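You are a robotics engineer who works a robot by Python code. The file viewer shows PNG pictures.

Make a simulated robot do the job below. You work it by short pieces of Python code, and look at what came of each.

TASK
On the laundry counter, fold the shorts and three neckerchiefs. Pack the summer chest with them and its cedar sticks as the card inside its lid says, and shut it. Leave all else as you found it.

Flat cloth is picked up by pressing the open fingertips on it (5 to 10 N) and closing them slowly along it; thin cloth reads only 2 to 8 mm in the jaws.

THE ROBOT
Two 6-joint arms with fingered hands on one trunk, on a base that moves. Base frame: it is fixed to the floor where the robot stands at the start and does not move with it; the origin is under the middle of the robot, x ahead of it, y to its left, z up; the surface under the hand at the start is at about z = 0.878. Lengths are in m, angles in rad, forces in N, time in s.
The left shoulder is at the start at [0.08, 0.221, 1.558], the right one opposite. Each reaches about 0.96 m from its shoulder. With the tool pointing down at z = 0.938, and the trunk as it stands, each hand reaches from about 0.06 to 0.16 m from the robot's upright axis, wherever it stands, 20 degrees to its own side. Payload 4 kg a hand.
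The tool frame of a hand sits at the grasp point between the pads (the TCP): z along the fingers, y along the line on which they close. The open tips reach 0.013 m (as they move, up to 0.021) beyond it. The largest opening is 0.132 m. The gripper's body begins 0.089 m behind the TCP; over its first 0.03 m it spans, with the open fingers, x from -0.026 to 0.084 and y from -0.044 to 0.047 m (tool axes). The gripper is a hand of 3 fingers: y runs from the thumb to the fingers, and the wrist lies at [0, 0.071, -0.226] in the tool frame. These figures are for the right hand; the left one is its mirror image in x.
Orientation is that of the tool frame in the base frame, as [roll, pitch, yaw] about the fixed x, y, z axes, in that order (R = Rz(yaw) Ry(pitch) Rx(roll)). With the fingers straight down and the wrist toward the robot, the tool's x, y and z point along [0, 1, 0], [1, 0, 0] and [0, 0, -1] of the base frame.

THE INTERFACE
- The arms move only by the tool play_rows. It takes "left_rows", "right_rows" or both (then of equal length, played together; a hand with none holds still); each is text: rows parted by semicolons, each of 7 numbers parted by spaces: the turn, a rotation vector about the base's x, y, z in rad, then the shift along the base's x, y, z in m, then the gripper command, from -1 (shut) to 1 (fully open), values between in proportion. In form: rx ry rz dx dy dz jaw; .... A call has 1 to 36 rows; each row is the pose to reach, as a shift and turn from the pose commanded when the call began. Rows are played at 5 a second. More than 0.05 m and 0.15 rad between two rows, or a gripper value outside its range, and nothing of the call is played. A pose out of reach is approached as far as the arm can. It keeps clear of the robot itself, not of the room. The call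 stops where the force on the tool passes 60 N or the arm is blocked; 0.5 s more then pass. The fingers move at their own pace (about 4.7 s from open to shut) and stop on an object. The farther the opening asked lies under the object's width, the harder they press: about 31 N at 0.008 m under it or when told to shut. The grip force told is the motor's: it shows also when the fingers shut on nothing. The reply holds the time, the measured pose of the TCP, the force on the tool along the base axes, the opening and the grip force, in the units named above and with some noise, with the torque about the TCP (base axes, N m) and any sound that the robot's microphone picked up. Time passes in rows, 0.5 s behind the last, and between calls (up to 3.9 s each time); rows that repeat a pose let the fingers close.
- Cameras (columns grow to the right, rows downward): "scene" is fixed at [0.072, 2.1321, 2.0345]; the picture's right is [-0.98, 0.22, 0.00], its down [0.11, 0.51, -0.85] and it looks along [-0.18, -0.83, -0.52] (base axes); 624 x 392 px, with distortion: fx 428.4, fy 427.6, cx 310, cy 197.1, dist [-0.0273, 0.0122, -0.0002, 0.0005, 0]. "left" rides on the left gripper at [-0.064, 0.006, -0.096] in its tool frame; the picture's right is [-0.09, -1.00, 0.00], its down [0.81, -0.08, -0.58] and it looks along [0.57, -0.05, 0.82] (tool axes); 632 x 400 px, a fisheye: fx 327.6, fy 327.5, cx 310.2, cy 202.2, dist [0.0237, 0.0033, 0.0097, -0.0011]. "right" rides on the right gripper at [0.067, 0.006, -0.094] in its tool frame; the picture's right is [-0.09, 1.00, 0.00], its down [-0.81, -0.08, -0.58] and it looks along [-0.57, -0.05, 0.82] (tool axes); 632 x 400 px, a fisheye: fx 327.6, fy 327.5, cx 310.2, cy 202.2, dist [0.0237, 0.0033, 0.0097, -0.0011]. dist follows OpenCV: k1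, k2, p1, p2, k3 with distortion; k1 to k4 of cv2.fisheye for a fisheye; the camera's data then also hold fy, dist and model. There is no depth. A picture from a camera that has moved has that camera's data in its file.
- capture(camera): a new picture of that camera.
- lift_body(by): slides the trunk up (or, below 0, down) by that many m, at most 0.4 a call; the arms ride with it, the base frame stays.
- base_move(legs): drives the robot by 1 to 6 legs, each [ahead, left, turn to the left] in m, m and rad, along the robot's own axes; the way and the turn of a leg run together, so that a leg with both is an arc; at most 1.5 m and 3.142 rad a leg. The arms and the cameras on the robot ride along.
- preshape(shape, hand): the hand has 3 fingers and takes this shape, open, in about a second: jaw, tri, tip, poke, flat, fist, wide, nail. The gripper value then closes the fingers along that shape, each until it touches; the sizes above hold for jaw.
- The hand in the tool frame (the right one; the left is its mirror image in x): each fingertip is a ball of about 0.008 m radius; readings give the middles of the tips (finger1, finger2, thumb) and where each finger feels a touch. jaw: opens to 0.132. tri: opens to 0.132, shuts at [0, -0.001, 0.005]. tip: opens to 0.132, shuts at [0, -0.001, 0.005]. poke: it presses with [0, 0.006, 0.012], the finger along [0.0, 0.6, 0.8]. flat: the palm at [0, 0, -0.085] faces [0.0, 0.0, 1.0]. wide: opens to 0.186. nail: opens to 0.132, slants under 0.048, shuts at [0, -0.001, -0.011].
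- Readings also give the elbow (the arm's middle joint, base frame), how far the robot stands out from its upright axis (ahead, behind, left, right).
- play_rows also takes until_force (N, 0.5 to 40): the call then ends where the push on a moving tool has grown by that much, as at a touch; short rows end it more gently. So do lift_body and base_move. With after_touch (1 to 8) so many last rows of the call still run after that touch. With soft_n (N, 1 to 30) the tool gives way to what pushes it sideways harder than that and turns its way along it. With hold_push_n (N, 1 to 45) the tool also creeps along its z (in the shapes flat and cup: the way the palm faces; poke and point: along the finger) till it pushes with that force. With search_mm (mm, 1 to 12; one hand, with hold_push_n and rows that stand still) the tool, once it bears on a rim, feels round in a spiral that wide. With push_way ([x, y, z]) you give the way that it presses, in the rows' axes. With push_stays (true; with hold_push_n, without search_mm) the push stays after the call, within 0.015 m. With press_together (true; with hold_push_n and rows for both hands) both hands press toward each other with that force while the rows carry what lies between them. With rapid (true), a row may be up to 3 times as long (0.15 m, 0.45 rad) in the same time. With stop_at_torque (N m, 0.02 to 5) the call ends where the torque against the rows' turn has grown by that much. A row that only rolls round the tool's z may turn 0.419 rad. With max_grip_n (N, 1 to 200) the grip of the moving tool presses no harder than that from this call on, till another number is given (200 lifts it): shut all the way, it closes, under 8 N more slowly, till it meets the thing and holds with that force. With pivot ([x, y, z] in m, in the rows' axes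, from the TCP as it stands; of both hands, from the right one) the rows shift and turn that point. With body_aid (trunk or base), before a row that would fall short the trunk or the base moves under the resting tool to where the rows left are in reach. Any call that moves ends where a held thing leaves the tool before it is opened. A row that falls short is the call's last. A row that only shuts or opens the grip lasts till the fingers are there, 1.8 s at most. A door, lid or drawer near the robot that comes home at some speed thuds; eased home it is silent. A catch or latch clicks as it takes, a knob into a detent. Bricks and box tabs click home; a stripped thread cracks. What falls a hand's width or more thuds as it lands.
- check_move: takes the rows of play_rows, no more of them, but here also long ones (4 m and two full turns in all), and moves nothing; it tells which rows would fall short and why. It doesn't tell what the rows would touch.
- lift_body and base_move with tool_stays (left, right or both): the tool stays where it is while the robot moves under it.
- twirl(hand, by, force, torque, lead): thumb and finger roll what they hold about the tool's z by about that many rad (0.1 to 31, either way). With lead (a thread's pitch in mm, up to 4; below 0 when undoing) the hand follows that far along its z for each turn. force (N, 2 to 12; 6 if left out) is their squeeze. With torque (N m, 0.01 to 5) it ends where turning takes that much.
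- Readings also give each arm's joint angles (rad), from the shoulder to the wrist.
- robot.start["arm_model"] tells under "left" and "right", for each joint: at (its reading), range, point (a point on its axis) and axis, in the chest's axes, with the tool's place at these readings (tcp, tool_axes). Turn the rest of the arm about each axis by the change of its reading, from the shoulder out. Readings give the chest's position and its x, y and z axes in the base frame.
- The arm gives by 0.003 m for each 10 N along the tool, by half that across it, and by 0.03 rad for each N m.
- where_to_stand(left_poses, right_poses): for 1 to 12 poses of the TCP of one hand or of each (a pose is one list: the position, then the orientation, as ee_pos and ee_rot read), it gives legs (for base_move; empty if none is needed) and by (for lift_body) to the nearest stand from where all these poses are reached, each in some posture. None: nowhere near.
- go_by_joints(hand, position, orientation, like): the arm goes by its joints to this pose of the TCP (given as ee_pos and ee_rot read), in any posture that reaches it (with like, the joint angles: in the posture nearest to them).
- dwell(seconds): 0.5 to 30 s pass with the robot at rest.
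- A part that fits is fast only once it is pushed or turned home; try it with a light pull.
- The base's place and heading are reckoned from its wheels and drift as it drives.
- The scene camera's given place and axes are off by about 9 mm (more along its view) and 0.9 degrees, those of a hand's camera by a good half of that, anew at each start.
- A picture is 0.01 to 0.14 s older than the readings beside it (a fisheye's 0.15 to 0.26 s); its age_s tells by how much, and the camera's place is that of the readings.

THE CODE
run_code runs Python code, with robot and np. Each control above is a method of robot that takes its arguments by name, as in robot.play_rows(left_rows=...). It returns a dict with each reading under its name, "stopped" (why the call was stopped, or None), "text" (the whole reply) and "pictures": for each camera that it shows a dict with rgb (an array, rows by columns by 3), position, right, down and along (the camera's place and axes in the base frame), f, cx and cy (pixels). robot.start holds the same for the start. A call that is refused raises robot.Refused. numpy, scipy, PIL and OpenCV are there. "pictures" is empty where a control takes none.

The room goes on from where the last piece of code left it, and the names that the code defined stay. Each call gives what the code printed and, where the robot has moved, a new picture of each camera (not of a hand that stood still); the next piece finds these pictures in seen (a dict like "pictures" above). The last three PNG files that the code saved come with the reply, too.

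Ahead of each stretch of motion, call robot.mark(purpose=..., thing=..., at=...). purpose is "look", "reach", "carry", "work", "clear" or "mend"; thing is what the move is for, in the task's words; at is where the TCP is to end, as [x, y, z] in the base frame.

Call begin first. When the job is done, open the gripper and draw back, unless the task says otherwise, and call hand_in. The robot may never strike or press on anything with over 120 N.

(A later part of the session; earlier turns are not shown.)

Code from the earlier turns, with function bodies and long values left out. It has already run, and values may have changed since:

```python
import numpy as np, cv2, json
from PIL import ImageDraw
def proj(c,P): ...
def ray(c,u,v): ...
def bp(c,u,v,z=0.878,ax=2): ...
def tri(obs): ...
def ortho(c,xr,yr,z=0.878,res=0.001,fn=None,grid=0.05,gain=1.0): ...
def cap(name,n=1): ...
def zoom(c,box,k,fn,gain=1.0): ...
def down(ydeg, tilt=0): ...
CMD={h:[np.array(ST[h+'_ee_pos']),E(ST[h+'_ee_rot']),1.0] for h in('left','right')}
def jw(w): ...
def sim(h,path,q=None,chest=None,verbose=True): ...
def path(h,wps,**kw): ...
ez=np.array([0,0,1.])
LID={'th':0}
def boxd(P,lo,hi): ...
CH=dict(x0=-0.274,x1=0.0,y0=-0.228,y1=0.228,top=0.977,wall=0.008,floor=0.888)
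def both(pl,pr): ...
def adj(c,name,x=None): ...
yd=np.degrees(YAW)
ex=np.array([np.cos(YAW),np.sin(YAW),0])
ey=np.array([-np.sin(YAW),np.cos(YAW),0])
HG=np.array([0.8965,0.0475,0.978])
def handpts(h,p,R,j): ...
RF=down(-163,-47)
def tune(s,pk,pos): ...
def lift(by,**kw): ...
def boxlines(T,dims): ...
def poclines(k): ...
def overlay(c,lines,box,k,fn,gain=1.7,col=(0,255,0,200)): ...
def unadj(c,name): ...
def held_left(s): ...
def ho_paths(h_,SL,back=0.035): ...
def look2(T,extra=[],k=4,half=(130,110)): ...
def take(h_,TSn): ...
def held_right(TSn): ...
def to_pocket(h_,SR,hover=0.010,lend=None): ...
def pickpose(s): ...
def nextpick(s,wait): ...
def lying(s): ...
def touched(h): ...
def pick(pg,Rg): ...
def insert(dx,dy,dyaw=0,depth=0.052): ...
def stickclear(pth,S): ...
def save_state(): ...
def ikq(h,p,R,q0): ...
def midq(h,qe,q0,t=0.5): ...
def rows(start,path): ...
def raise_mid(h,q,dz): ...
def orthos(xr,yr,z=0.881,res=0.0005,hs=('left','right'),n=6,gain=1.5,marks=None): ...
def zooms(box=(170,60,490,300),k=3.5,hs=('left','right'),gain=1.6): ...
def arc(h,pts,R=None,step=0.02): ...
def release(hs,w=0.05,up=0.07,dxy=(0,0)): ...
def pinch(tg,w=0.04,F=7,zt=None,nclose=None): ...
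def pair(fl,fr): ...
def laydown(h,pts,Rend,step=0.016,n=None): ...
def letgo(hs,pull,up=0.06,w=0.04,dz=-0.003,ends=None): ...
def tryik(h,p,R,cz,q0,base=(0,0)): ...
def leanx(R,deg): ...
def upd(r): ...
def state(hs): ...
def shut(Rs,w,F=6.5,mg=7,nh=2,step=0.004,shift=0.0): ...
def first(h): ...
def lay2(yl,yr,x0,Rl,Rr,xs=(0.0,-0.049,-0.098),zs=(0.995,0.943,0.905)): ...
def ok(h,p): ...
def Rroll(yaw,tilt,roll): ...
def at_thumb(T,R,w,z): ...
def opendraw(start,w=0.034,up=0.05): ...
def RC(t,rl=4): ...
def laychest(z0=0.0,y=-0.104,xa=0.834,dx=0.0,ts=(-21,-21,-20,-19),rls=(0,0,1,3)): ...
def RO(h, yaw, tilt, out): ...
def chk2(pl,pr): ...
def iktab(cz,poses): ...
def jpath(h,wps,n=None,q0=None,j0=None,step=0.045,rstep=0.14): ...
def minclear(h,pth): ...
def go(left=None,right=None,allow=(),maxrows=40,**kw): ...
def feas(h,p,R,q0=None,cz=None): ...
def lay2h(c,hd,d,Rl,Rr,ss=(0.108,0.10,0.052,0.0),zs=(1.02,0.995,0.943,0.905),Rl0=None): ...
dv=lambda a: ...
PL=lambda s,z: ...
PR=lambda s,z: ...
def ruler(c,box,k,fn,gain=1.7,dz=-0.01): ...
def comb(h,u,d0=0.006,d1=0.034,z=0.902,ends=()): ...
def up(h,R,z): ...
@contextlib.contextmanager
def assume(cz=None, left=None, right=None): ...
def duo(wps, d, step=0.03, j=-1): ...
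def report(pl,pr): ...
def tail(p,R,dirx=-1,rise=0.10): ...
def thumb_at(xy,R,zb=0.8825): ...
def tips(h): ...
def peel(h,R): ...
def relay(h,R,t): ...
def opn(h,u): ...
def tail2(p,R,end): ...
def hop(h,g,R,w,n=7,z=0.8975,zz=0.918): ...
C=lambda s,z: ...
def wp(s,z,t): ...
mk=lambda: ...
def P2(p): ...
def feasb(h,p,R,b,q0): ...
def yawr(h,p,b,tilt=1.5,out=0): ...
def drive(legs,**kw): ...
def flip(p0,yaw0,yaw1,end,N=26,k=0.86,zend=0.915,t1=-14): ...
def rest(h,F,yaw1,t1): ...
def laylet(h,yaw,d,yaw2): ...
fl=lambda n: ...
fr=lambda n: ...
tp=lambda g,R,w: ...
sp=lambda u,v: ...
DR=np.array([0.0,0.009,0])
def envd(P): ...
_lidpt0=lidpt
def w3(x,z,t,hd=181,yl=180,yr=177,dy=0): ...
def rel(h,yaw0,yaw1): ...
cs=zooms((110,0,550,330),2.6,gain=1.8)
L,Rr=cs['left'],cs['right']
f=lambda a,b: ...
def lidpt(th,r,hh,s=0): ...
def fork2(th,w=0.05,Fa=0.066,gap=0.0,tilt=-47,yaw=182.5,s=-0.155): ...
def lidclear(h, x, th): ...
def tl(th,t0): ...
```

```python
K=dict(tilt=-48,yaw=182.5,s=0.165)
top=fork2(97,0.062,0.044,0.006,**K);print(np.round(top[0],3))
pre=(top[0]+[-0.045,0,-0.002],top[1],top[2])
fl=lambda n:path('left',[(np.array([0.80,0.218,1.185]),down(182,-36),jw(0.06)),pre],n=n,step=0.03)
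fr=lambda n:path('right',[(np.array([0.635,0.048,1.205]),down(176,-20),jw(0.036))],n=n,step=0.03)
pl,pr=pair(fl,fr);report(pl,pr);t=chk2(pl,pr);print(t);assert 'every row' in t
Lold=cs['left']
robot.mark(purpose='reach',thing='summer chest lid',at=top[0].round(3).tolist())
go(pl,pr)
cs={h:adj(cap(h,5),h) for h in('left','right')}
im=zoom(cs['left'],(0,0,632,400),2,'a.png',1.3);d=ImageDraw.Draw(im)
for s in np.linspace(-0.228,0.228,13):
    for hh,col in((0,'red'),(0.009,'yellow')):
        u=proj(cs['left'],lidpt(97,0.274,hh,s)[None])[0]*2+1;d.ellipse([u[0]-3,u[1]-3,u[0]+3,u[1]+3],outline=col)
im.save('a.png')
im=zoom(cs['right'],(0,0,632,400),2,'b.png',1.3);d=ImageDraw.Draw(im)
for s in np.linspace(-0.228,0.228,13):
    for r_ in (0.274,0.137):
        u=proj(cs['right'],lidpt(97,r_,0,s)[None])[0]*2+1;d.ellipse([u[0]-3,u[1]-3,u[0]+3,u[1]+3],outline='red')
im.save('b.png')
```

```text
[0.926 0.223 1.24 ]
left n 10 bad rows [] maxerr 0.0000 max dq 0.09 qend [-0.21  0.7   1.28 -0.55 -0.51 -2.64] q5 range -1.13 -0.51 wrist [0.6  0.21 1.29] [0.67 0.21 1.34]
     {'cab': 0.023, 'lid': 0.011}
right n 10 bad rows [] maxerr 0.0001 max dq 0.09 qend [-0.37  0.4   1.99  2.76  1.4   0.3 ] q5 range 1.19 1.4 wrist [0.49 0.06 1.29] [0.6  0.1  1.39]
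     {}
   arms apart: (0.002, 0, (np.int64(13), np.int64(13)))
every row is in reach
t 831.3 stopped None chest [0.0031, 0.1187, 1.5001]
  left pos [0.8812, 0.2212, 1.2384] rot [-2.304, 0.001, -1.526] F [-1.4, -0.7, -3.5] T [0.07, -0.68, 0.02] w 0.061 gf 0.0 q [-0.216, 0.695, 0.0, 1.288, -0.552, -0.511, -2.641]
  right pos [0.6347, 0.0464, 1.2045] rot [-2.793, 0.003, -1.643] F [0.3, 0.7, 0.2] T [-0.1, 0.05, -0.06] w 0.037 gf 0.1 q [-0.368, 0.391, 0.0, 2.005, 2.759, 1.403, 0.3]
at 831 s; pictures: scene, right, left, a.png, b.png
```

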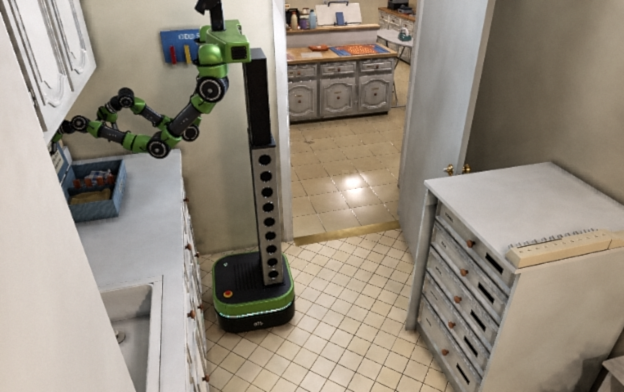

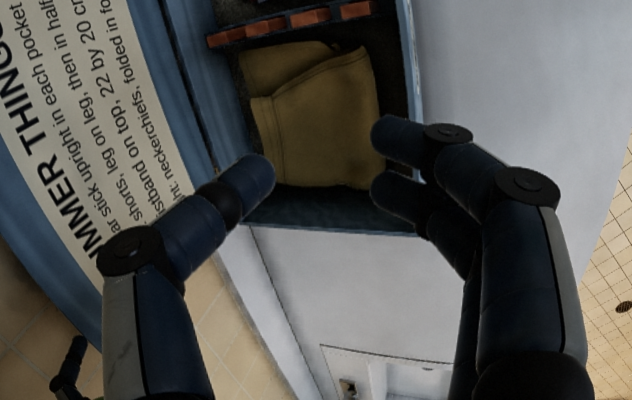

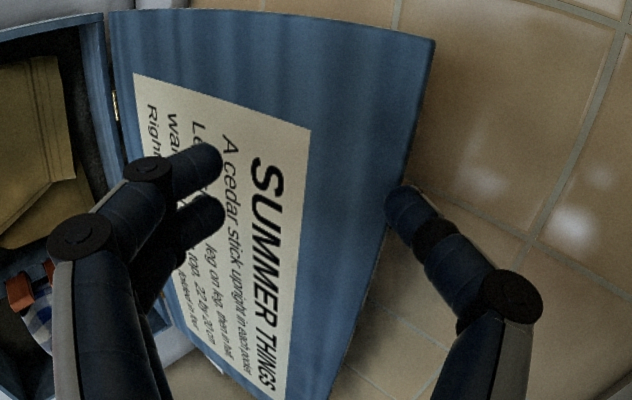

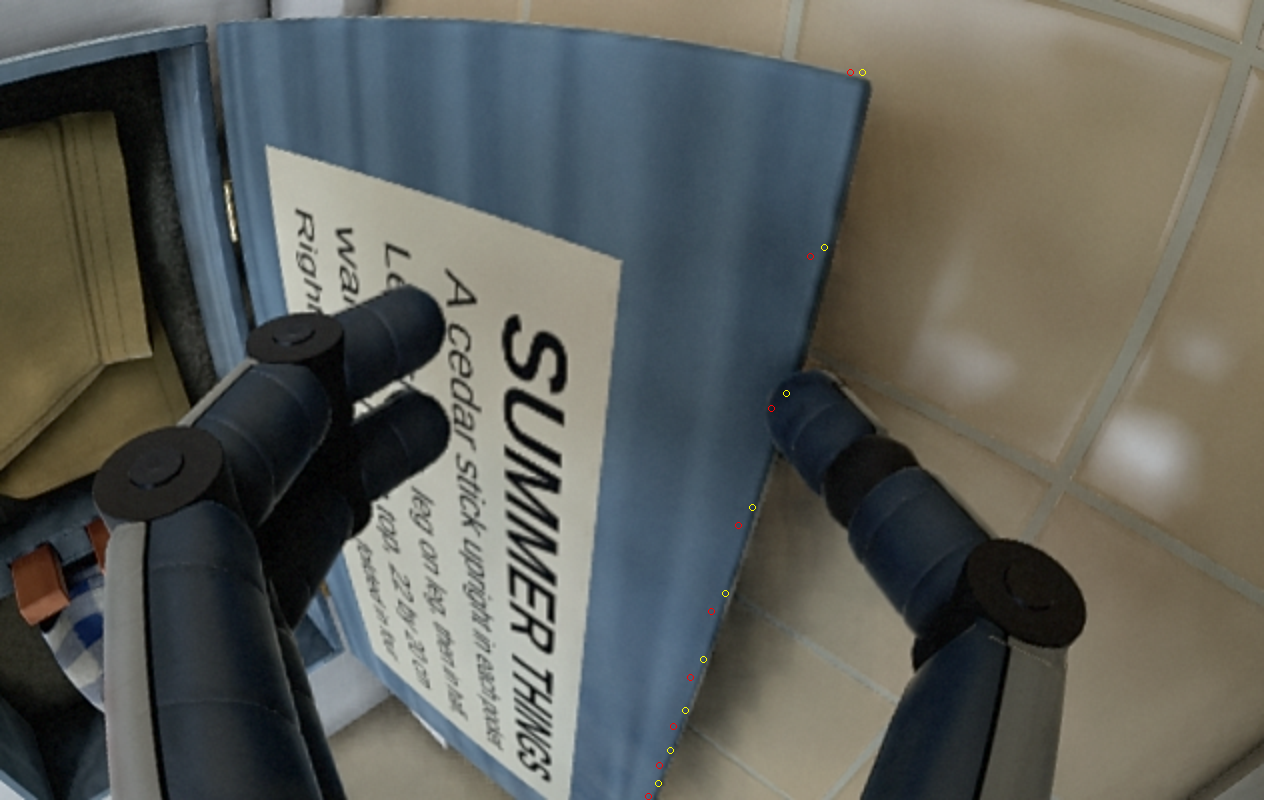

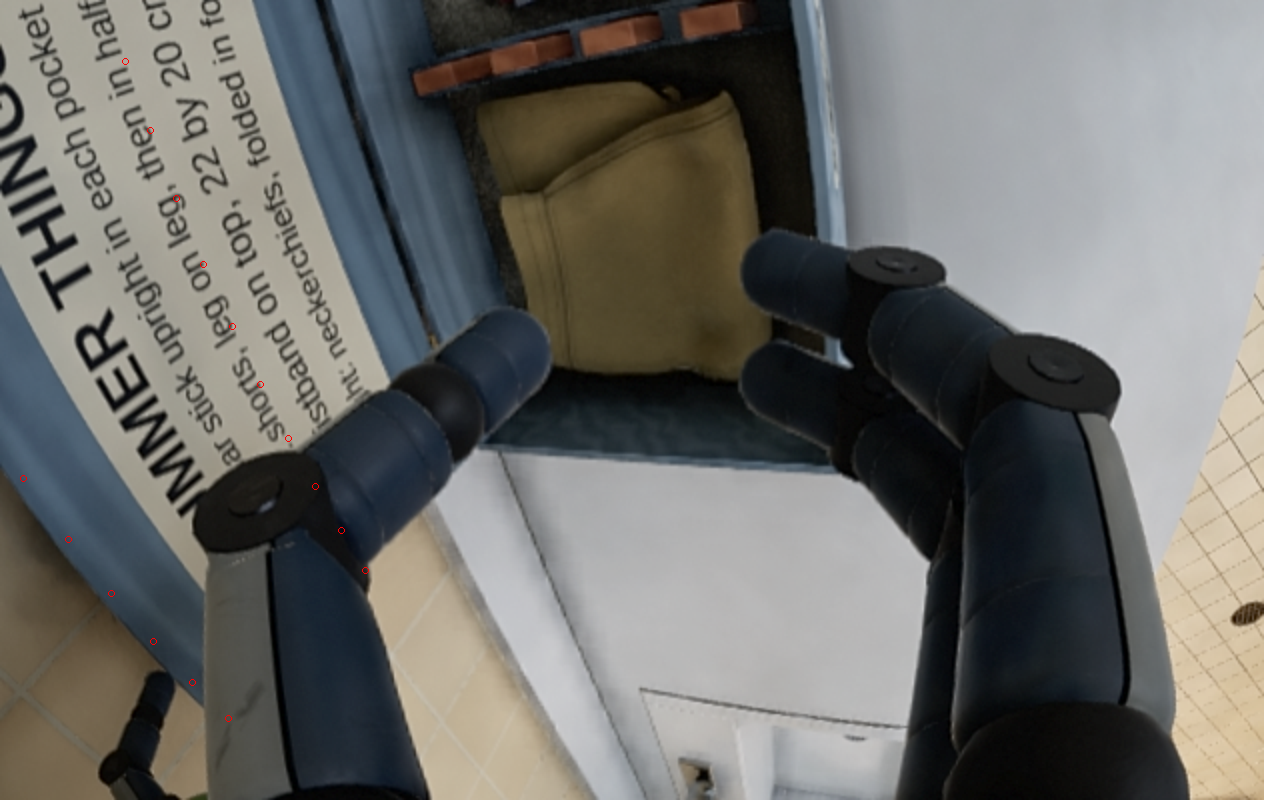

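```python
for a in [(531,237.5),(618,27),(393,180)]:
    print(a,[np.round(bp(cs['left'],*a,z=x,ax=0),3).tolist() for x in (0.96,0.98,1.0)],tri([(cs['left'],*a),(cs['right'],12,345)]))
print([np.round(bp(cs['right'],12,345,z=x,ax=0),3).tolist() for x in (0.96,0.98,1.0)])
print(tri([(cs['left'],435,41),(Lold,632,78)]) if False else '')
zoom(cs['right'],(0,200,260,400),4,'a.png',1.8)
```

```text
(531, 237.5) [[0.96, 0.211, 1.318], [0.98, 0.201, 1.32], [1.0, 0.192, 1.323]] (array([0.9775, 0.2025, 1.3204]), [0.0003100053038026515, 0.00030951453660934267])
(618, 27) [[0.96, 0.315, 1.318], [0.98, 0.319, 1.32], [1.0, 0.323, 1.322]] (array([1.276 , 0.3707, 1.345 ]), [0.008766936884407222, 0.008767046500006889])
(393, 180) [[0.96, 0.204, 1.236], [0.98, 0.193, 1.228], [1.0, 0.183, 1.22]] (array([0.9413, 0.2015, 1.2825]), [0.040341372833742534, 0.04034360920614169])
[[0.96, 0.193, 1.32], [0.98, 0.204, 1.321], [1.0, 0.215, 1.322]]
at 831 s; pictures: a.png
```

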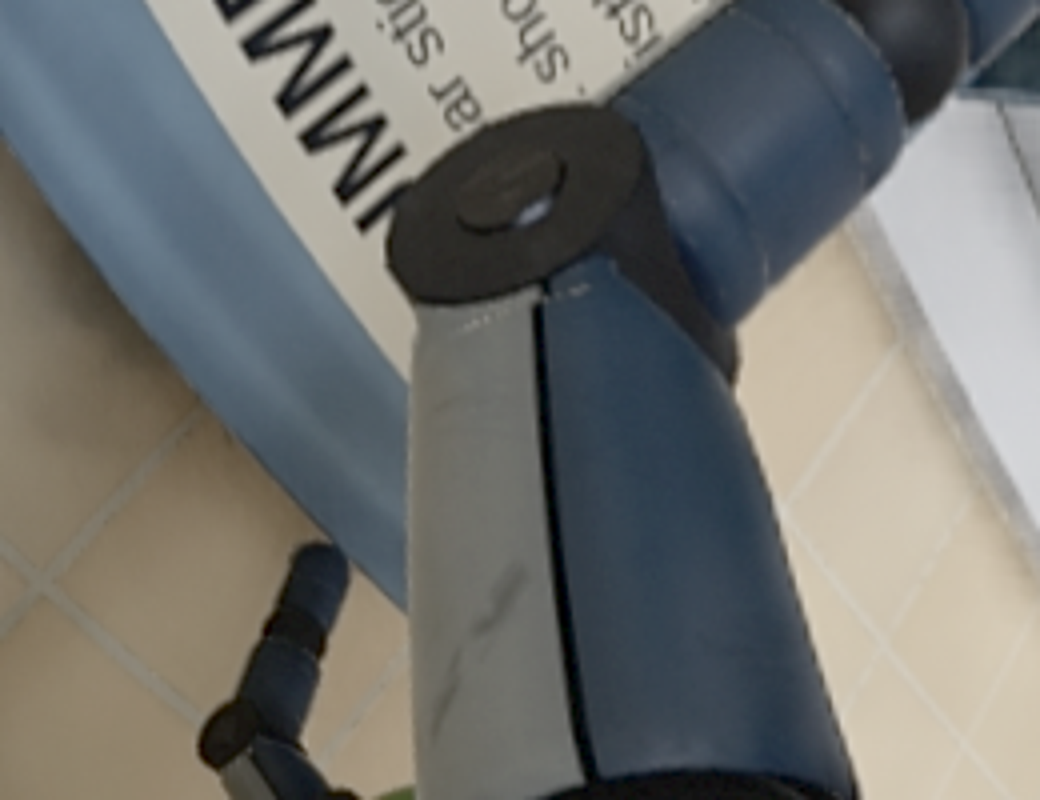

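```python
top=fork2(97,0.062,0.046,0.005,**K);eng=fork2(97,0.062,0.074,0.004,**K)
print(lidclear('left',top,97),lidclear('left',eng,97))
a=path('left',[(top[0]+[-0.012,0,0.001],top[1],top[2]),(top[0]+[0,0,-0.004],top[1],top[2]),eng],step=0.012)
print([min(lidclear('left',x,97).values(),default=1) for x in a])
r=go(left=a,allow=('back','lid'),until_force=5)
state(['left'])
c=adj(cap('left',4),'left');zoom(c,(150,40,550,340),3,'a.png',1.4)
```

```text
{'f10': np.float64(0.005), 'f11': np.float64(0.024), 'th0': np.float64(0.021), 'th1': np.float64(0.029)} {'f10': np.float64(0.004), 'f11': np.float64(0.023), 'th0': np.float64(0.008), 'th1': np.float64(0.006), 'th2': np.float64(0.021)}
[np.float64(0.008), np.float64(0.008), np.float64(0.01), np.float64(0.008), np.float64(0.004), np.float64(0.004), np.float64(0.004)]
t 834.7 stopped None chest [0.0031, 0.1187, 1.5001]
  left pos [0.9241, 0.2212, 1.2097] rot [-2.304, 0.001, -1.528] F [-0.1, -0.9, -3.1] T [0.11, -0.49, 0.06] w 0.061 gf 0.1 q [-0.202, 0.81, 0.0, 0.988, -0.768, -0.356, -2.4]
  left z [0.9241, 0.2212, 1.2097] F [-0.1, -0.9, -3.1] w 0.061 gf 0.1 [[-0.0117, 0.0386, 0.0046], [0.0118, 0.0384, 0.0046], [-0.0006, -0.0394, 0.0047]] {}
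at 835 s; pictures: scene, left, a.png
```

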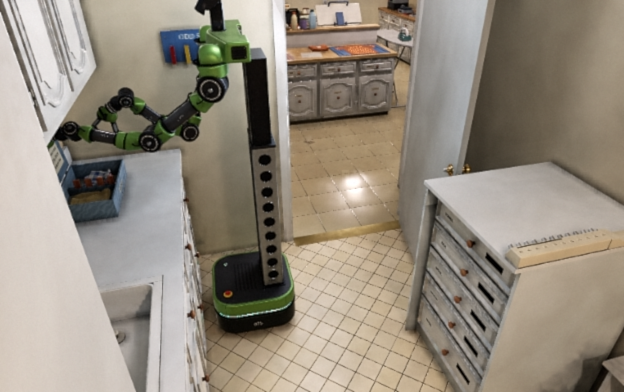

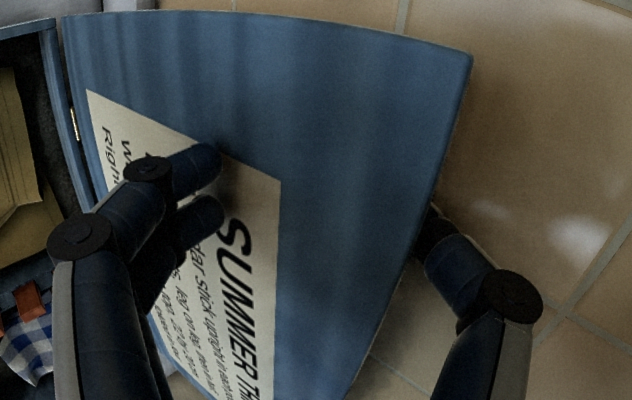

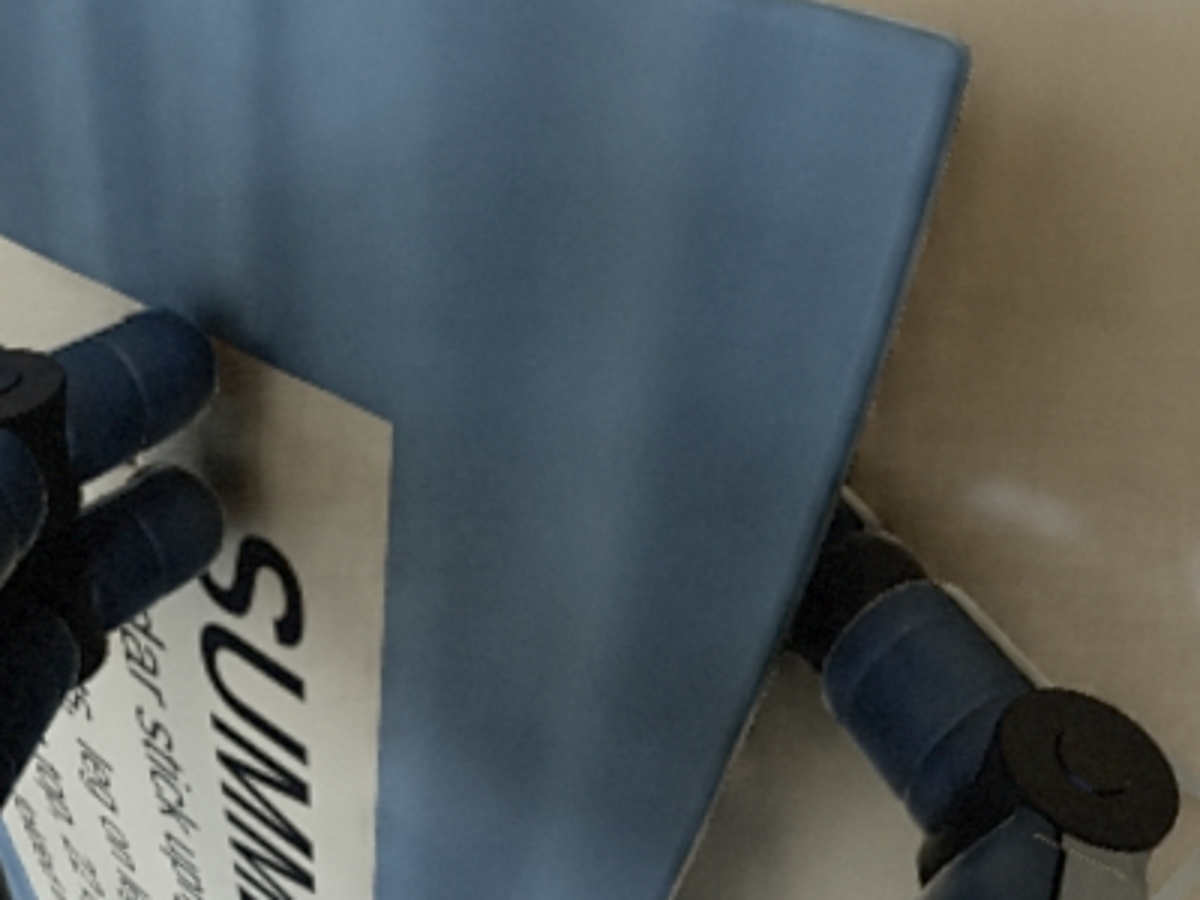

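```python
TH_=[95.5,93.5,91.5,89.5,87.5,85,82.5,79.5,76,72.5,69,65,61,57,53,49,45,41.5,38,35,32.5,30.8,30]
def fk3(th):
    return fork2(th,w=np.interp(th,[30,60,84,92,97],[0.044,0.044,0.046,0.056,0.062]),Fa=np.interp(th,[30,60,84,97],[0.048,0.06,0.067,0.074]),gap=np.interp(th,[92,97],[0,0.004]),tilt=np.interp(th,[30,55],[-54,-48]),yaw=182.5,s=0.165)
a=[fk3(t) for t in TH_]
for t,x in list(zip(TH_,a))[::3]+[(30,a[-1])]: print(t,{k:float(v) for k,v in lidclear('left',x,t).items()})
sim('left',a);both(a,[tuple(CMD['right'])]);print({k:round(v,3) for k,v in minclear('left',a).items() if v<0.03})
t=robot.check_move(left_rows=rows(CMD['left'],a))['text'];print(t[:200]);assert 'every row' in t
robot.mark(purpose='work',thing='summer chest lid',at=a[-1][0].round(3).tolist())
r=go(left=a,allow=('back','lid'));LID['th']=30
print([l for l in r['text'].split('\n') if 'sound' in l or 'touch' in l or 'heard' in l])
state(['left','right'])
cs={h:adj(cap(h,5),h) for h in('left','right')}
for h,fn in(('left','a.png'),('right','b.png')):
    im=zoom(cs[h],(0,0,632,400),2,fn,1.4);d=ImageDraw.Draw(im)
    for p,col in [(lidpt(30,0.274,0.009,s),'red') for s in np.linspace(-0.228,0.228,13)]+[(lidpt(30,0.252,0.042,s),'yellow') for s in (-0.04,-0.02,0,0.02,0.04)]:
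        u=proj(cs[h],p[None])[0]*2+1;d.ellipse([u[0]-3,u[1]-3,u[0]+3,u[1]+3],outline=col)
    im.save(fn)
```

```text
95.5 {'f10': 0.003, 'f11': 0.022, 'th0': 0.01, 'th1': 0.007, 'th2': 0.02}
89.5 {'f10': -0.0, 'f11': 0.019, 'th0': 0.016, 'th1': 0.011, 'th2': 0.018}
82.5 {'f10': -0.0, 'f11': 0.019, 'th0': 0.019, 'th1': 0.013, 'th2': 0.018}
72.5 {'f10': -0.0, 'f11': 0.018, 'th0': 0.027, 'th1': 0.023, 'th2': 0.023}
61 {'f10': -0.0, 'f11': 0.016}
49 {'f10': -0.0, 'f11': 0.013, 'f12': 0.022}
38 {'f10': -0.0, 'f11': 0.01, 'f12': 0.016}
30.8 {'f10': -0.0, 'f11': 0.009, 'f12': 0.013}
30 {'f10': 0.0, 'f11': 0.008, 'f12': 0.013}
left n 23 bad rows [] maxerr 0.0002 max dq 0.08 qend [-0.33  0.12  1.72 -1.1  -0.42 -2.1 ] q5 range -0.56 -0.36 wrist [0.48 0.2  1.19] [0.7  0.21 1.31]
   arms apart: (0.076, 12, (np.int64(13), np.int64(9)))
{'back': -0.004, 'lid': -0.012}
every row is in reach
left fingertips at the last pose, as now bent (base frame): [[0.684, 0.223, 1.078], [0.686, 0.199, 1.078], [0.73, 0.213, 1.141]]
t 839.8 stopped None chest [0.0026, 0.1188, 1.5001]
  left pos [0.7029, 0.2119, 1.1108] rot [-2.199, -0.001, -1.527] F [-0.7, -0.8, -5.0] T [0.11, -0.59, 0.08] w 0.0442 gf 0.2 q [-0.333, 0.113, 0.0, 1.728, -1.114, -0.422, -2.093]
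['left_touch: [[-0.0123, 0.0228, 0.004], [0.011, 0.0238, 0.0046], -]']
  left z [0.7029, 0.2119, 1.1108] F [-0.7, -0.8, -5.0] w 0.0442 gf 0.2 [[-0.0118, 0.0303, 0.0051], [0.0119, 0.0302, 0.0048], [0.0005, -0.0324, 0.0046]] {'left_touch': [[-0.0123, 0.0228, 0.004], [0.011, 0.0238, 0.0046], None]}
  right z [0.6348, 0.0466, 1.2045] F [0.4, 0.8, 0.4] w 0.0373 gf 0.1 [[0.0116, 0.0262, 0.0048], [-0.0125, 0.0264, 0.0048], [0.0005, -0.0274, 0.0044]] {}
at 840 s; pictures: scene, left, a.png, b.png
```

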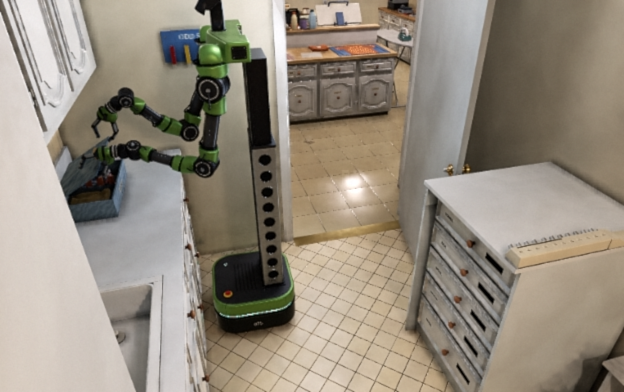

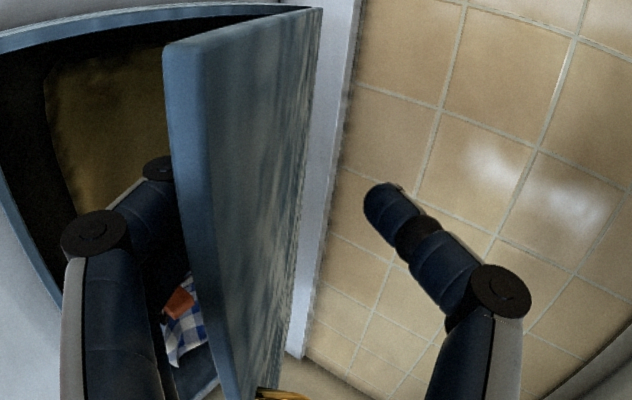

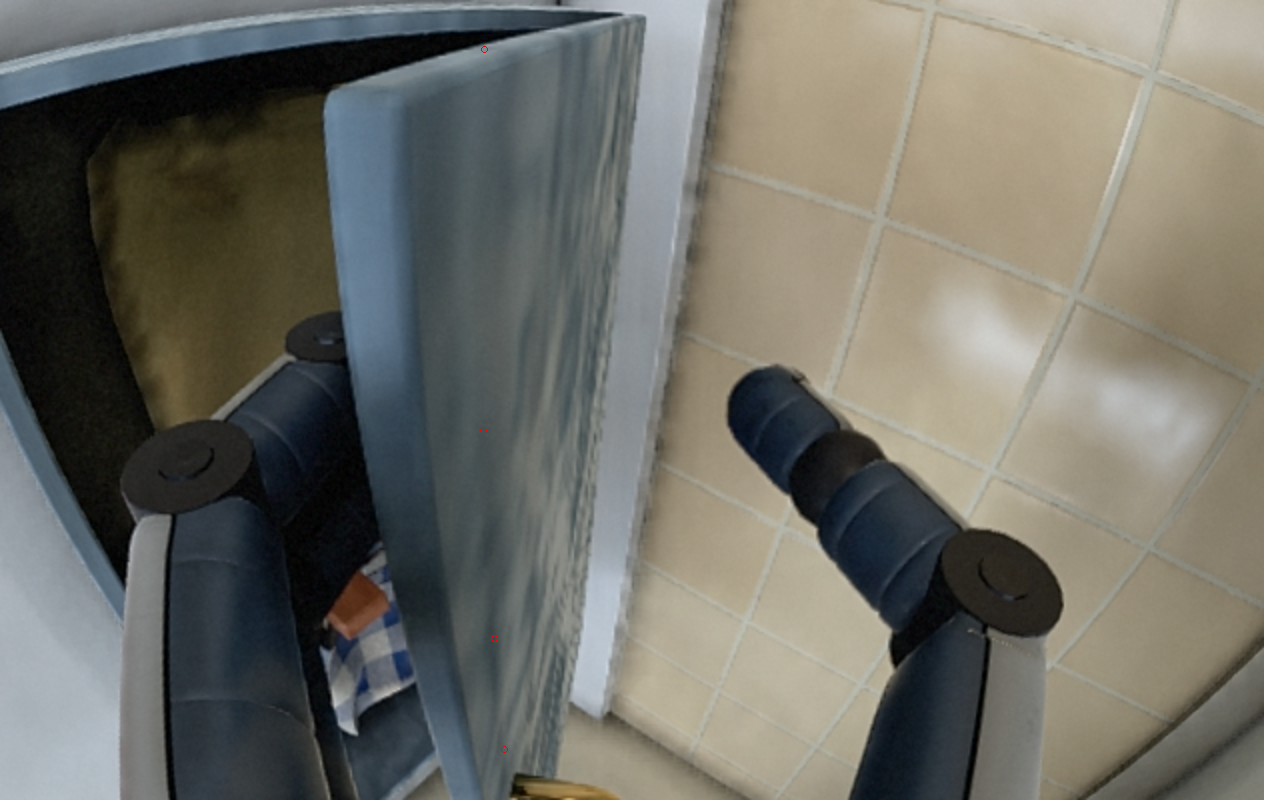

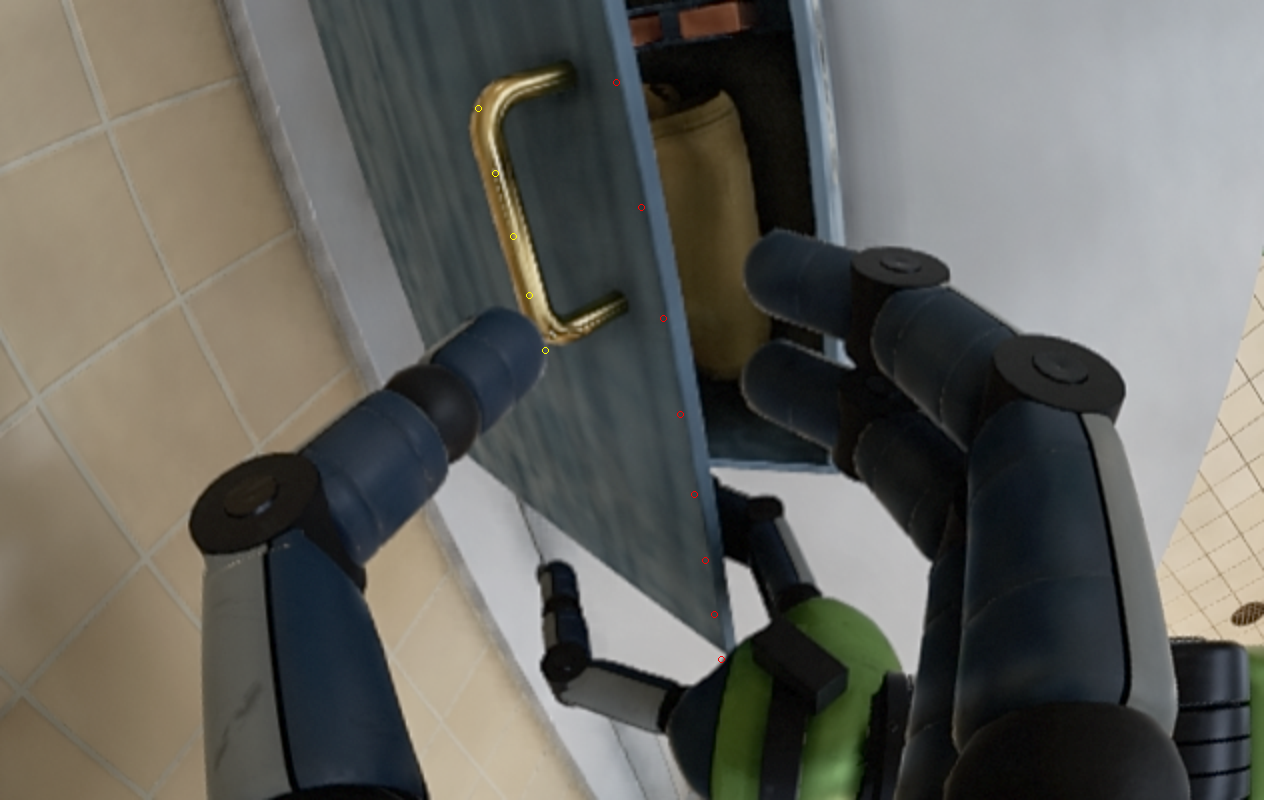

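```python
L,Rr=cs['left'],cs['right']
def lc(p):
    q=p-DR-HG;x=-(q@ex);z=q[2];return np.round([np.hypot(x,z),np.degrees(np.arctan2(z,x)),q@ey],4)
p,e=tri([(L,257,395),(Rr,311,150.5)]);print('post foot',np.round(p,4),e,lc(p))
p,e=tri([(L,201,48),(Rr,361,326)]);print('corner',np.round(p,4),e,lc(p))
from scipy.optimize import least_squares
def res(x):
    th,dx,dz=x;o=[]
    for c,uvs,r_,hh in[(L,[(205,90),(210,190),(226,300),(239,390)],0.274,0.009),(L,[(165,100),(178,200),(203,330)],0.274,0.0),(Rr,[(306,20),(325,100),(345,200),(358,290)],0.274,0.009),(Rr,[(246,80),(256,115),(266,148)],0.252,0.042)]:
        a=lidpt(th,r_,hh,0)+[dx,0,dz]
        for uv in uvs:
            d=ray(c,*uv);n=np.cross(d,ey);n/=np.linalg.norm(n);o.append((a-c['position'])@n)
    return np.r_[o,dx*0.3,dz*0.6]
s=least_squares(res,[29,0,0]);print(s.x,np.round(s.fun,4))
TH0=s.x[0];DL=np.array([s.x[1],0,s.x[2]]);print(np.round(lidpt(TH0,0.252,0.042)+DL,4))
for uv in[(243,50),(277,167)]:
    d=ray(Rr,*uv);a=lidpt(TH0,0.252,0.042)+DL;A=np.stack([d,-ey],1);print(np.linalg.lstsq(A,a-Rr['position'],rcond=None)[0])
```

```text
post foot [0.6798 0.0849 1.1093] [0.0016688761310352717, 0.0016688573724043096] [ 0.2522 31.3714  0.0377]
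corner [0.6519 0.2706 1.1193] [0.0025626619487607665, 0.0025623887515922416] [ 0.2744 30.9992  0.2244]
[28.6673  0.0021 -0.    ] [ 0.0017  0.0019  0.0009  0.0016  0.0013  0.0011  0.0017 -0.0018 -0.0001
  0.0013  0.0003 -0.0037 -0.0035 -0.003   0.0006 -0.    ]
[0.6978 0.0479 1.1357]
[ 0.1965 -0.0411]
[0.2162 0.037 ]
at 840 s; pictures: none, as the robot has not moved
```

```python
LID['th']=29
BAR=np.array([0.6975,0.046,1.138]);RH=down(174,-6)
g=BAR+0.003*RH[:,2]
print({k:float(v) for k,v in lidclear('right',(g,RH,jw(0.028)),29).items()})
a=path('right',[(g-0.05*RH[:,2]+[-0.008,0,0],RH,jw(0.03)),(g-0.028*RH[:,2],RH,jw(0.03))],step=0.018)
report(None,a);both([tuple(CMD['left'])],a)
t=robot.check_move(right_rows=rows(CMD['right'],a+[(g,RH,jw(0.03))]))['text'];print(t[:100]);assert 'every row' in t
robot.mark(purpose='reach',thing='summer chest lid handle',at=g.round(3).tolist())
Rold=cs['right']
go(right=a)
c=adj(cap('right',5),'right');im=zoom(c,(150,0,500,300),3.5,'a.png',1.4);d=ImageDraw.Draw(im)
for s in (-0.04,-0.02,0,0.02,0.04):
    u=(proj(c,(BAR+ey*s)[None])[0]-[150,0]+0.5)*3.5;d.ellipse([u[0]-4,u[1]-4,u[0]+4,u[1]+4],outline='cyan')
im.save('a.png')
```

```text
{'f10': 0.006, 'f11': 0.017}
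right n 6 bad rows [] maxerr 0.0001 max dq 0.10 qend [-0.29  0.6   1.59  2.86  1.43  0.33] q5 range 1.42 1.5 wrist [0.51 0.06 1.38] [0.6  0.06 1.4 ]
     {'lid': 0.03}
   arms apart: (0.103, 0, (np.int64(12), np.int64(7)))
every row is in reach
right fingertips at the last pose, as now bent (base frame): [[0.671, 0.036, 1
t 841.5 stopped None chest [0.0028, 0.1188, 1.5001]
  right pos [0.6944, 0.0453, 1.1627] rot [-3.039, 0.002, -1.677] F [0.1, 0.3, 0.6] T [-0.07, 0.04, 0.0] w 0.0313 gf 0.0 q [-0.293, 0.597, 0.0, 1.599, 2.855, 1.44, 0.326]
at 841 s; pictures: scene, right, a.png
```

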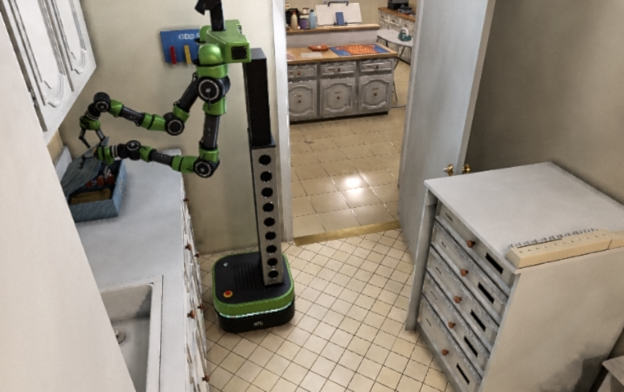

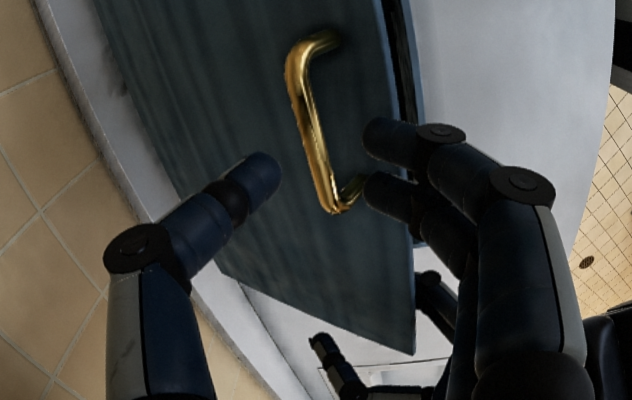

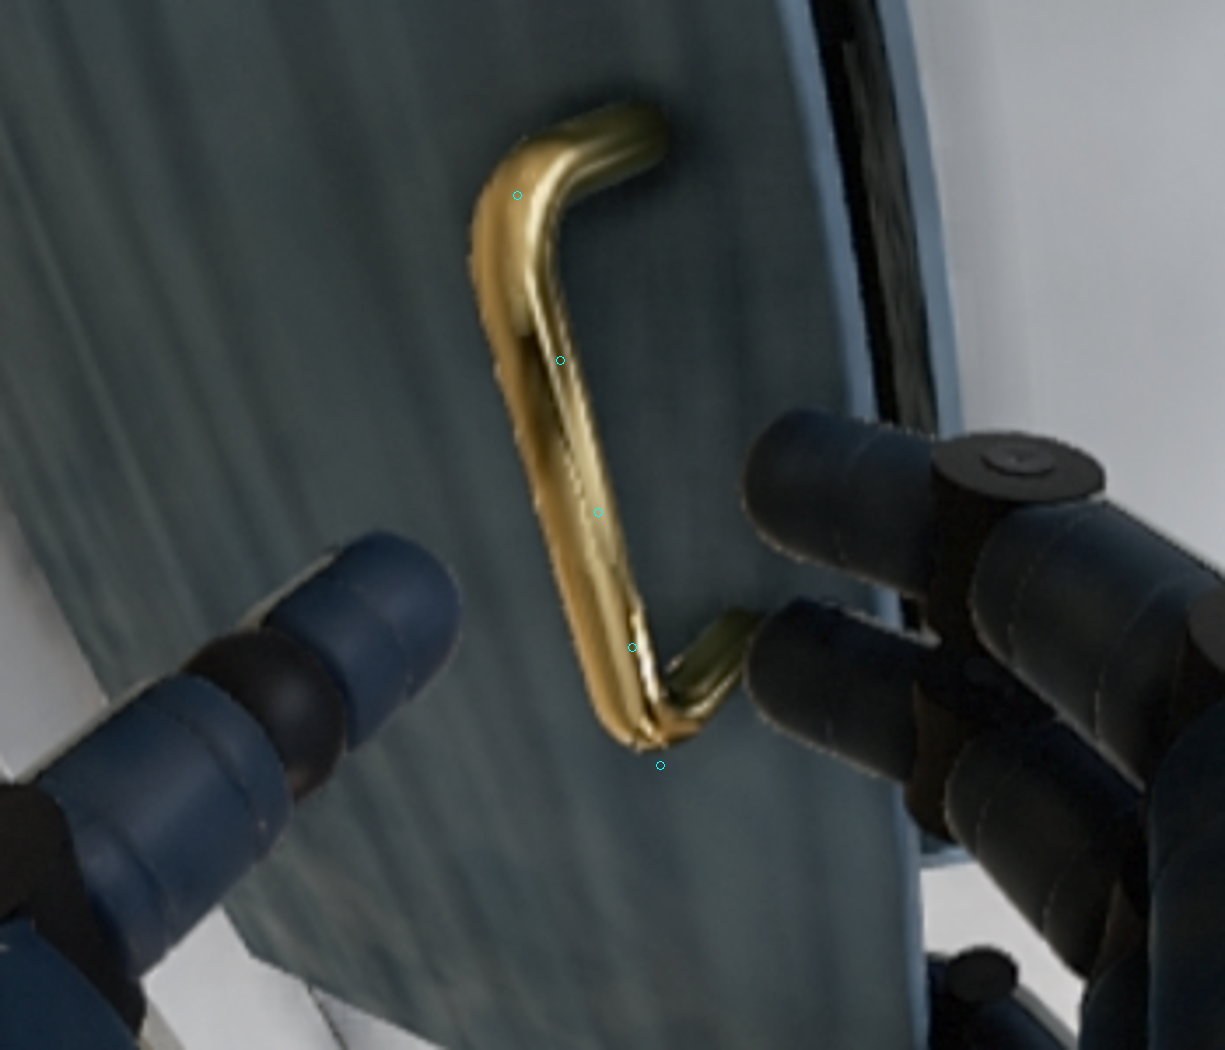

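```python
obs=[(c,150+u/3.5-0.5,v/3.5-0.5) for u,v in[(517,290),(573,500),(615,650)]]+[(Rold,u/2-0.5,v/2-0.5) for u,v in[(492,160),(512,230),(529,290)]]
def res(x):
    a=np.array([x[0],0.046,x[1]]);o=[]
    for cc,u,v in obs:
        n=np.cross(ray(cc,u,v),ey);n/=np.linalg.norm(n);o.append((a-cc['position'])@n)
    return o
s=least_squares(res,[0.6975,1.138]);print(s.x,np.round(s.fun,4))
BAR=np.array([s.x[0],0.044,s.x[1]]);print(lc(BAR))
assert abs(BAR[0]-0.699)<0.005 and abs(BAR[2]-1.138)<0.005
g=BAR+0.003*RH[:,2]
a=path('right',[(g,RH,jw(0.03))],step=0.01)
r=go(right=a,until_force=5);assert not r['stopped'],r['stopped']
robot.mark(purpose='work',thing='summer chest lid handle',at=g.round(3).tolist())
a=[(g,RH,jw(w)) for w in (0.022,0.014,0.008,0,0)]
r=go(right=a,max_grip_n=15);state(['left','right'])
c=adj(cap('right',3),'right');zoom(c,(150,0,500,300),3,'a.png',1.4)
```

```text
[0.6998 1.1397] [-0.0002 -0.0001  0.0003 -0.0001  0.0001  0.0001]
[ 0.2549 39.3641 -0.004 ]
t 843.3 stopped None chest [0.0027, 0.1188, 1.5001]
  right pos [0.6998, 0.0424, 1.1365] rot [-3.039, 0.002, -1.677] F [-0.3, 0.4, 0.5] T [-0.07, -0.04, -0.01] w 0.0315 gf 0.1 q [-0.284, 0.574, 0.0, 1.553, 2.859, 1.372, 0.339]
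t 845.9 stopped None chest [0.003, 0.1188, 1.5001]
  right pos [0.7, 0.0426, 1.1364] rot [-3.039, 0.002, -1.675] F [0.2, 0.6, 0.8] T [-0.11, 0.02, 0.03] w 0.0124 gf 14.6 q [-0.286, 0.574, 0.0, 1.553, 2.859, 1.372, 0.339]
  left z [0.703, 0.2119, 1.1108] F [-0.9, -0.9, -4.9] w 0.0439 gf 0.0 [[-0.0118, 0.0303, 0.0051], [0.0119, 0.0302, 0.0048], [0.0005, -0.0324, 0.0046]] {'left_mean force': [-1.49, -0.79, -4.97], 'left_touch': [[-0.0127, 0.0231, 0.0039], [0.0116, 0.0225, 0.0045], None]}
  right z [0.7, 0.0426, 1.1364] F [0.2, 0.6, 0.8] w 0.0124 gf 14.6 [[0.0126, 0.0103, 0.0032], [-0.0113, 0.0127, 0.0031], [0.0, -0.0105, 0.0024]] {'right_mean force': [-0.27, 0.51, 0.58], 'right_touch': [[0.0111, 0.0043, 0.0014], [-0.0119, 0.0065, 0.0019], [0.001, -0.0038, 0.0012]]}
at 846 s; pictures: scene, right, a.png
```

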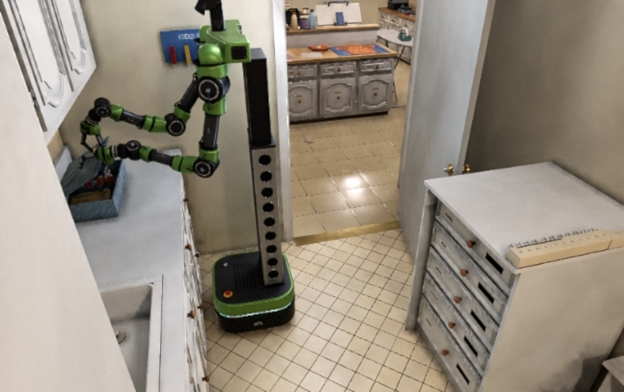

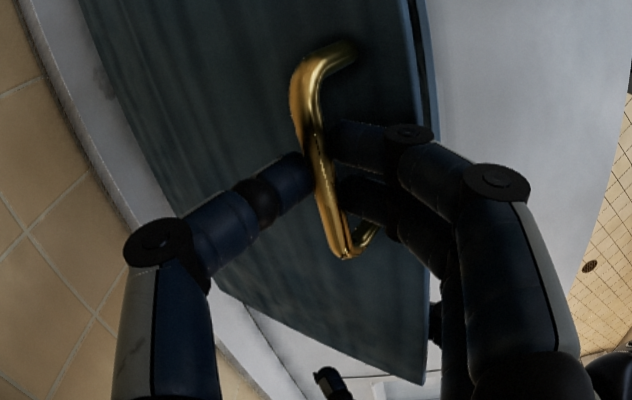

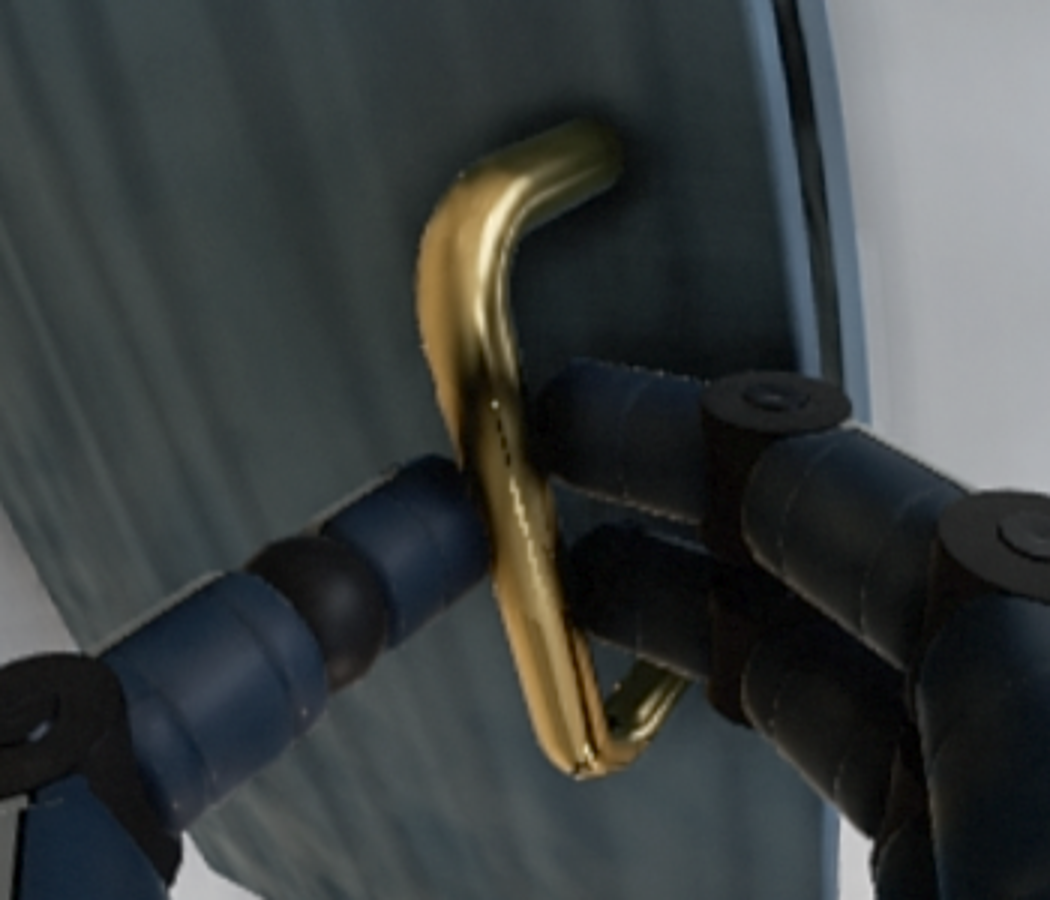

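```python
t_=np.radians(29);nrm=np.sin(t_)*ex+np.cos(t_)*ez;dl=-np.cos(t_)*ex+np.sin(t_)*ez
p,R,j=CMD['left']
robot.mark(purpose='clear',thing='summer chest lid',at=[0.52,0.24,1.15])
a=[(p-nrm*0.003,R,j),(p-nrm*0.007+dl*0.004,R,j),(p-nrm*0.009+dl*0.012,R,j)]
go(left=a,allow=('lid',));state(['left','right'])
```

```text
t 847.0 stopped None chest [0.0026, 0.1188, 1.5001]
  left pos [0.6883, 0.2113, 1.1093] rot [-2.199, -0.001, -1.527] F [-0.1, -0.6, -4.2] T [0.09, -0.67, 0.03] w 0.0439 gf 0.1 q [-0.347, 0.079, 0.0, 1.768, -1.122, -0.435, -2.087]
  left z [0.6883, 0.2113, 1.1093] F [-0.1, -0.6, -4.2] w 0.0439 gf 0.1 [[-0.0118, 0.0303, 0.0051], [0.0119, 0.0302, 0.0048], [0.0005, -0.0324, 0.0046]] {}
  right z [0.6996, 0.0426, 1.136] F [-1.3, 0.5, 0.7] w 0.0122 gf 15.3 [[0.0126, 0.0103, 0.0032], [-0.0113, 0.0127, 0.0031], [0.0003, -0.01, 0.0024]] {'right_touch': [[0.0104, 0.0038, 0.0028], [-0.0121, 0.0063, 0.0019], [0.0017, -0.0041, 0.0021]]}
at 847 s; pictures: scene, left
```

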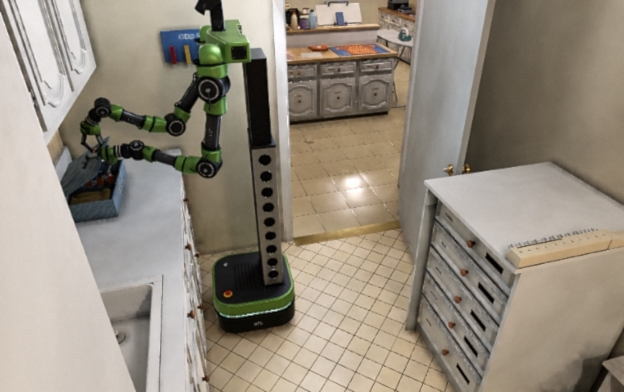

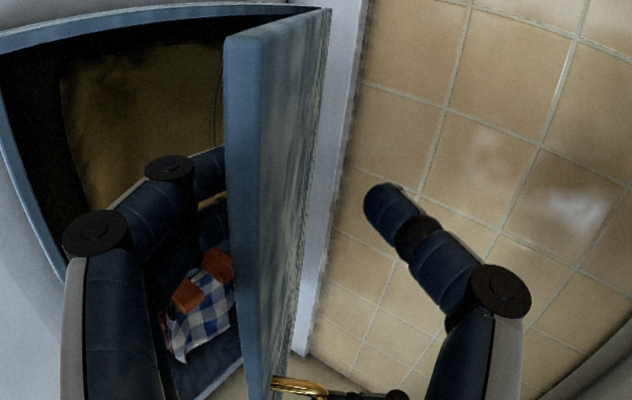

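```python
p,R,j=CMD['left']
pl=path('left',[(p+dl*0.06,R,j),(np.array([0.53,0.245,1.13]),down(184,-38),jw(0.06))],step=0.025)
bar0=CMD['right'][0]-0.002*CMD['right'][1][:,2];q=bar0-DR-HG
rad=np.hypot(q@ex,q[2]);ph0=np.degrees(np.arctan2(q[2],-(q@ex)));s0=q@ey;print(rad,ph0,s0)
def arc(ph):
    R=down(np.interp(ph,[9,ph0],[177,174]),np.interp(ph,[9,ph0],[-20,-6]));t=np.radians(ph)
    return (HG+DR+ey*s0+rad*(-np.cos(t)*ex+np.sin(t)*ez)+0.002*R[:,2],R,-1)
PH=ph0-np.cumsum([0,0,0,0,0.7,1.5,2.3,2.8,3,3,3,3,2.6,2.1,1.5,0.9])
pr=[arc(x) for x in PH];print(PH[-1])
pl+=[pl[-1]]*(len(pr)-len(pl))
sim('left',pl);sim('right',pr);both(pl,pr);t=chk2(pl,pr);print(t);assert 'every row' in t
print([min(lidclear('left',x,ph-9.7).values(),default=1) for x,ph in zip(pl,PH)])
robot.mark(purpose='work',thing='summer chest lid',at=arc(9.7)[0].round(3).tolist())
r=go(pl,pr,allow=('lid',));LID['th']=3;state(['right'])
c=cap('scene',5);zoom(c,(40,120,150,230),8,'c.png',1.3)
```

```text
0.2541783651588429 39.205594574654 -0.004048064998949047
12.805594574653998
left n 16 bad rows [] maxerr 0.0000 max dq 0.11 qend [-0.4  -0.2   2.3  -0.62 -0.87 -2.6 ] q5 range -0.87 -0.45 wrist [0.34 0.2  1.19] [0.45 0.23 1.26]
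right n 16 bad rows [] maxerr 0.0001 max dq 0.05 qend [-0.34  0.23  1.69  2.74  0.98  0.45] q5 range 0.98 1.37 wrist [0.51 0.05 1.22] [0.61 0.05 1.35]
   arms apart: (0.113, 14, (np.int64(10), np.int64(13)))
every row is in reach
[np.float64(0.005), np.float64(0.003), np.float64(0.022), 1, 1, 1, 1, 1, 1, 1, 1, 1, 1, 1, 1, 1]
t 850.7 stopped None chest [0.0028, 0.1188, 1.5001]
  left pos [0.5299, 0.2437, 1.1297] rot [-2.478, 0.001, -1.505] F [0.2, -1.5, -3.5] T [0.21, -0.48, 0.1] w 0.0598 gf 0.0 q [-0.407, -0.204, 0.0, 2.302, -0.627, -0.866, -2.601]
  right pos [0.65, 0.0404, 1.0315] rot [-2.826, 0.0, -1.632] F [3.5, -0.1, 1.1] T [-0.1, 0.08, -0.03] w 0.0115 gf 15.5 q [-0.337, 0.229, 0.0, 1.691, 2.735, 0.983, 0.452]
  right z [0.65, 0.0404, 1.0315] F [3.5, -0.1, 1.1] w 0.0115 gf 15.5 [[0.0113, 0.0104, 0.0035], [-0.0122, 0.0116, 0.0042], [0.0003, -0.01, 0.0024]] {'right_touch': [[0.0114, 0.0045, 0.0021], [-0.0124, 0.0063, 0.0023], [0.0009, -0.0037, 0.002]]}
at 851 s; pictures: scene, right, left, c.png
```

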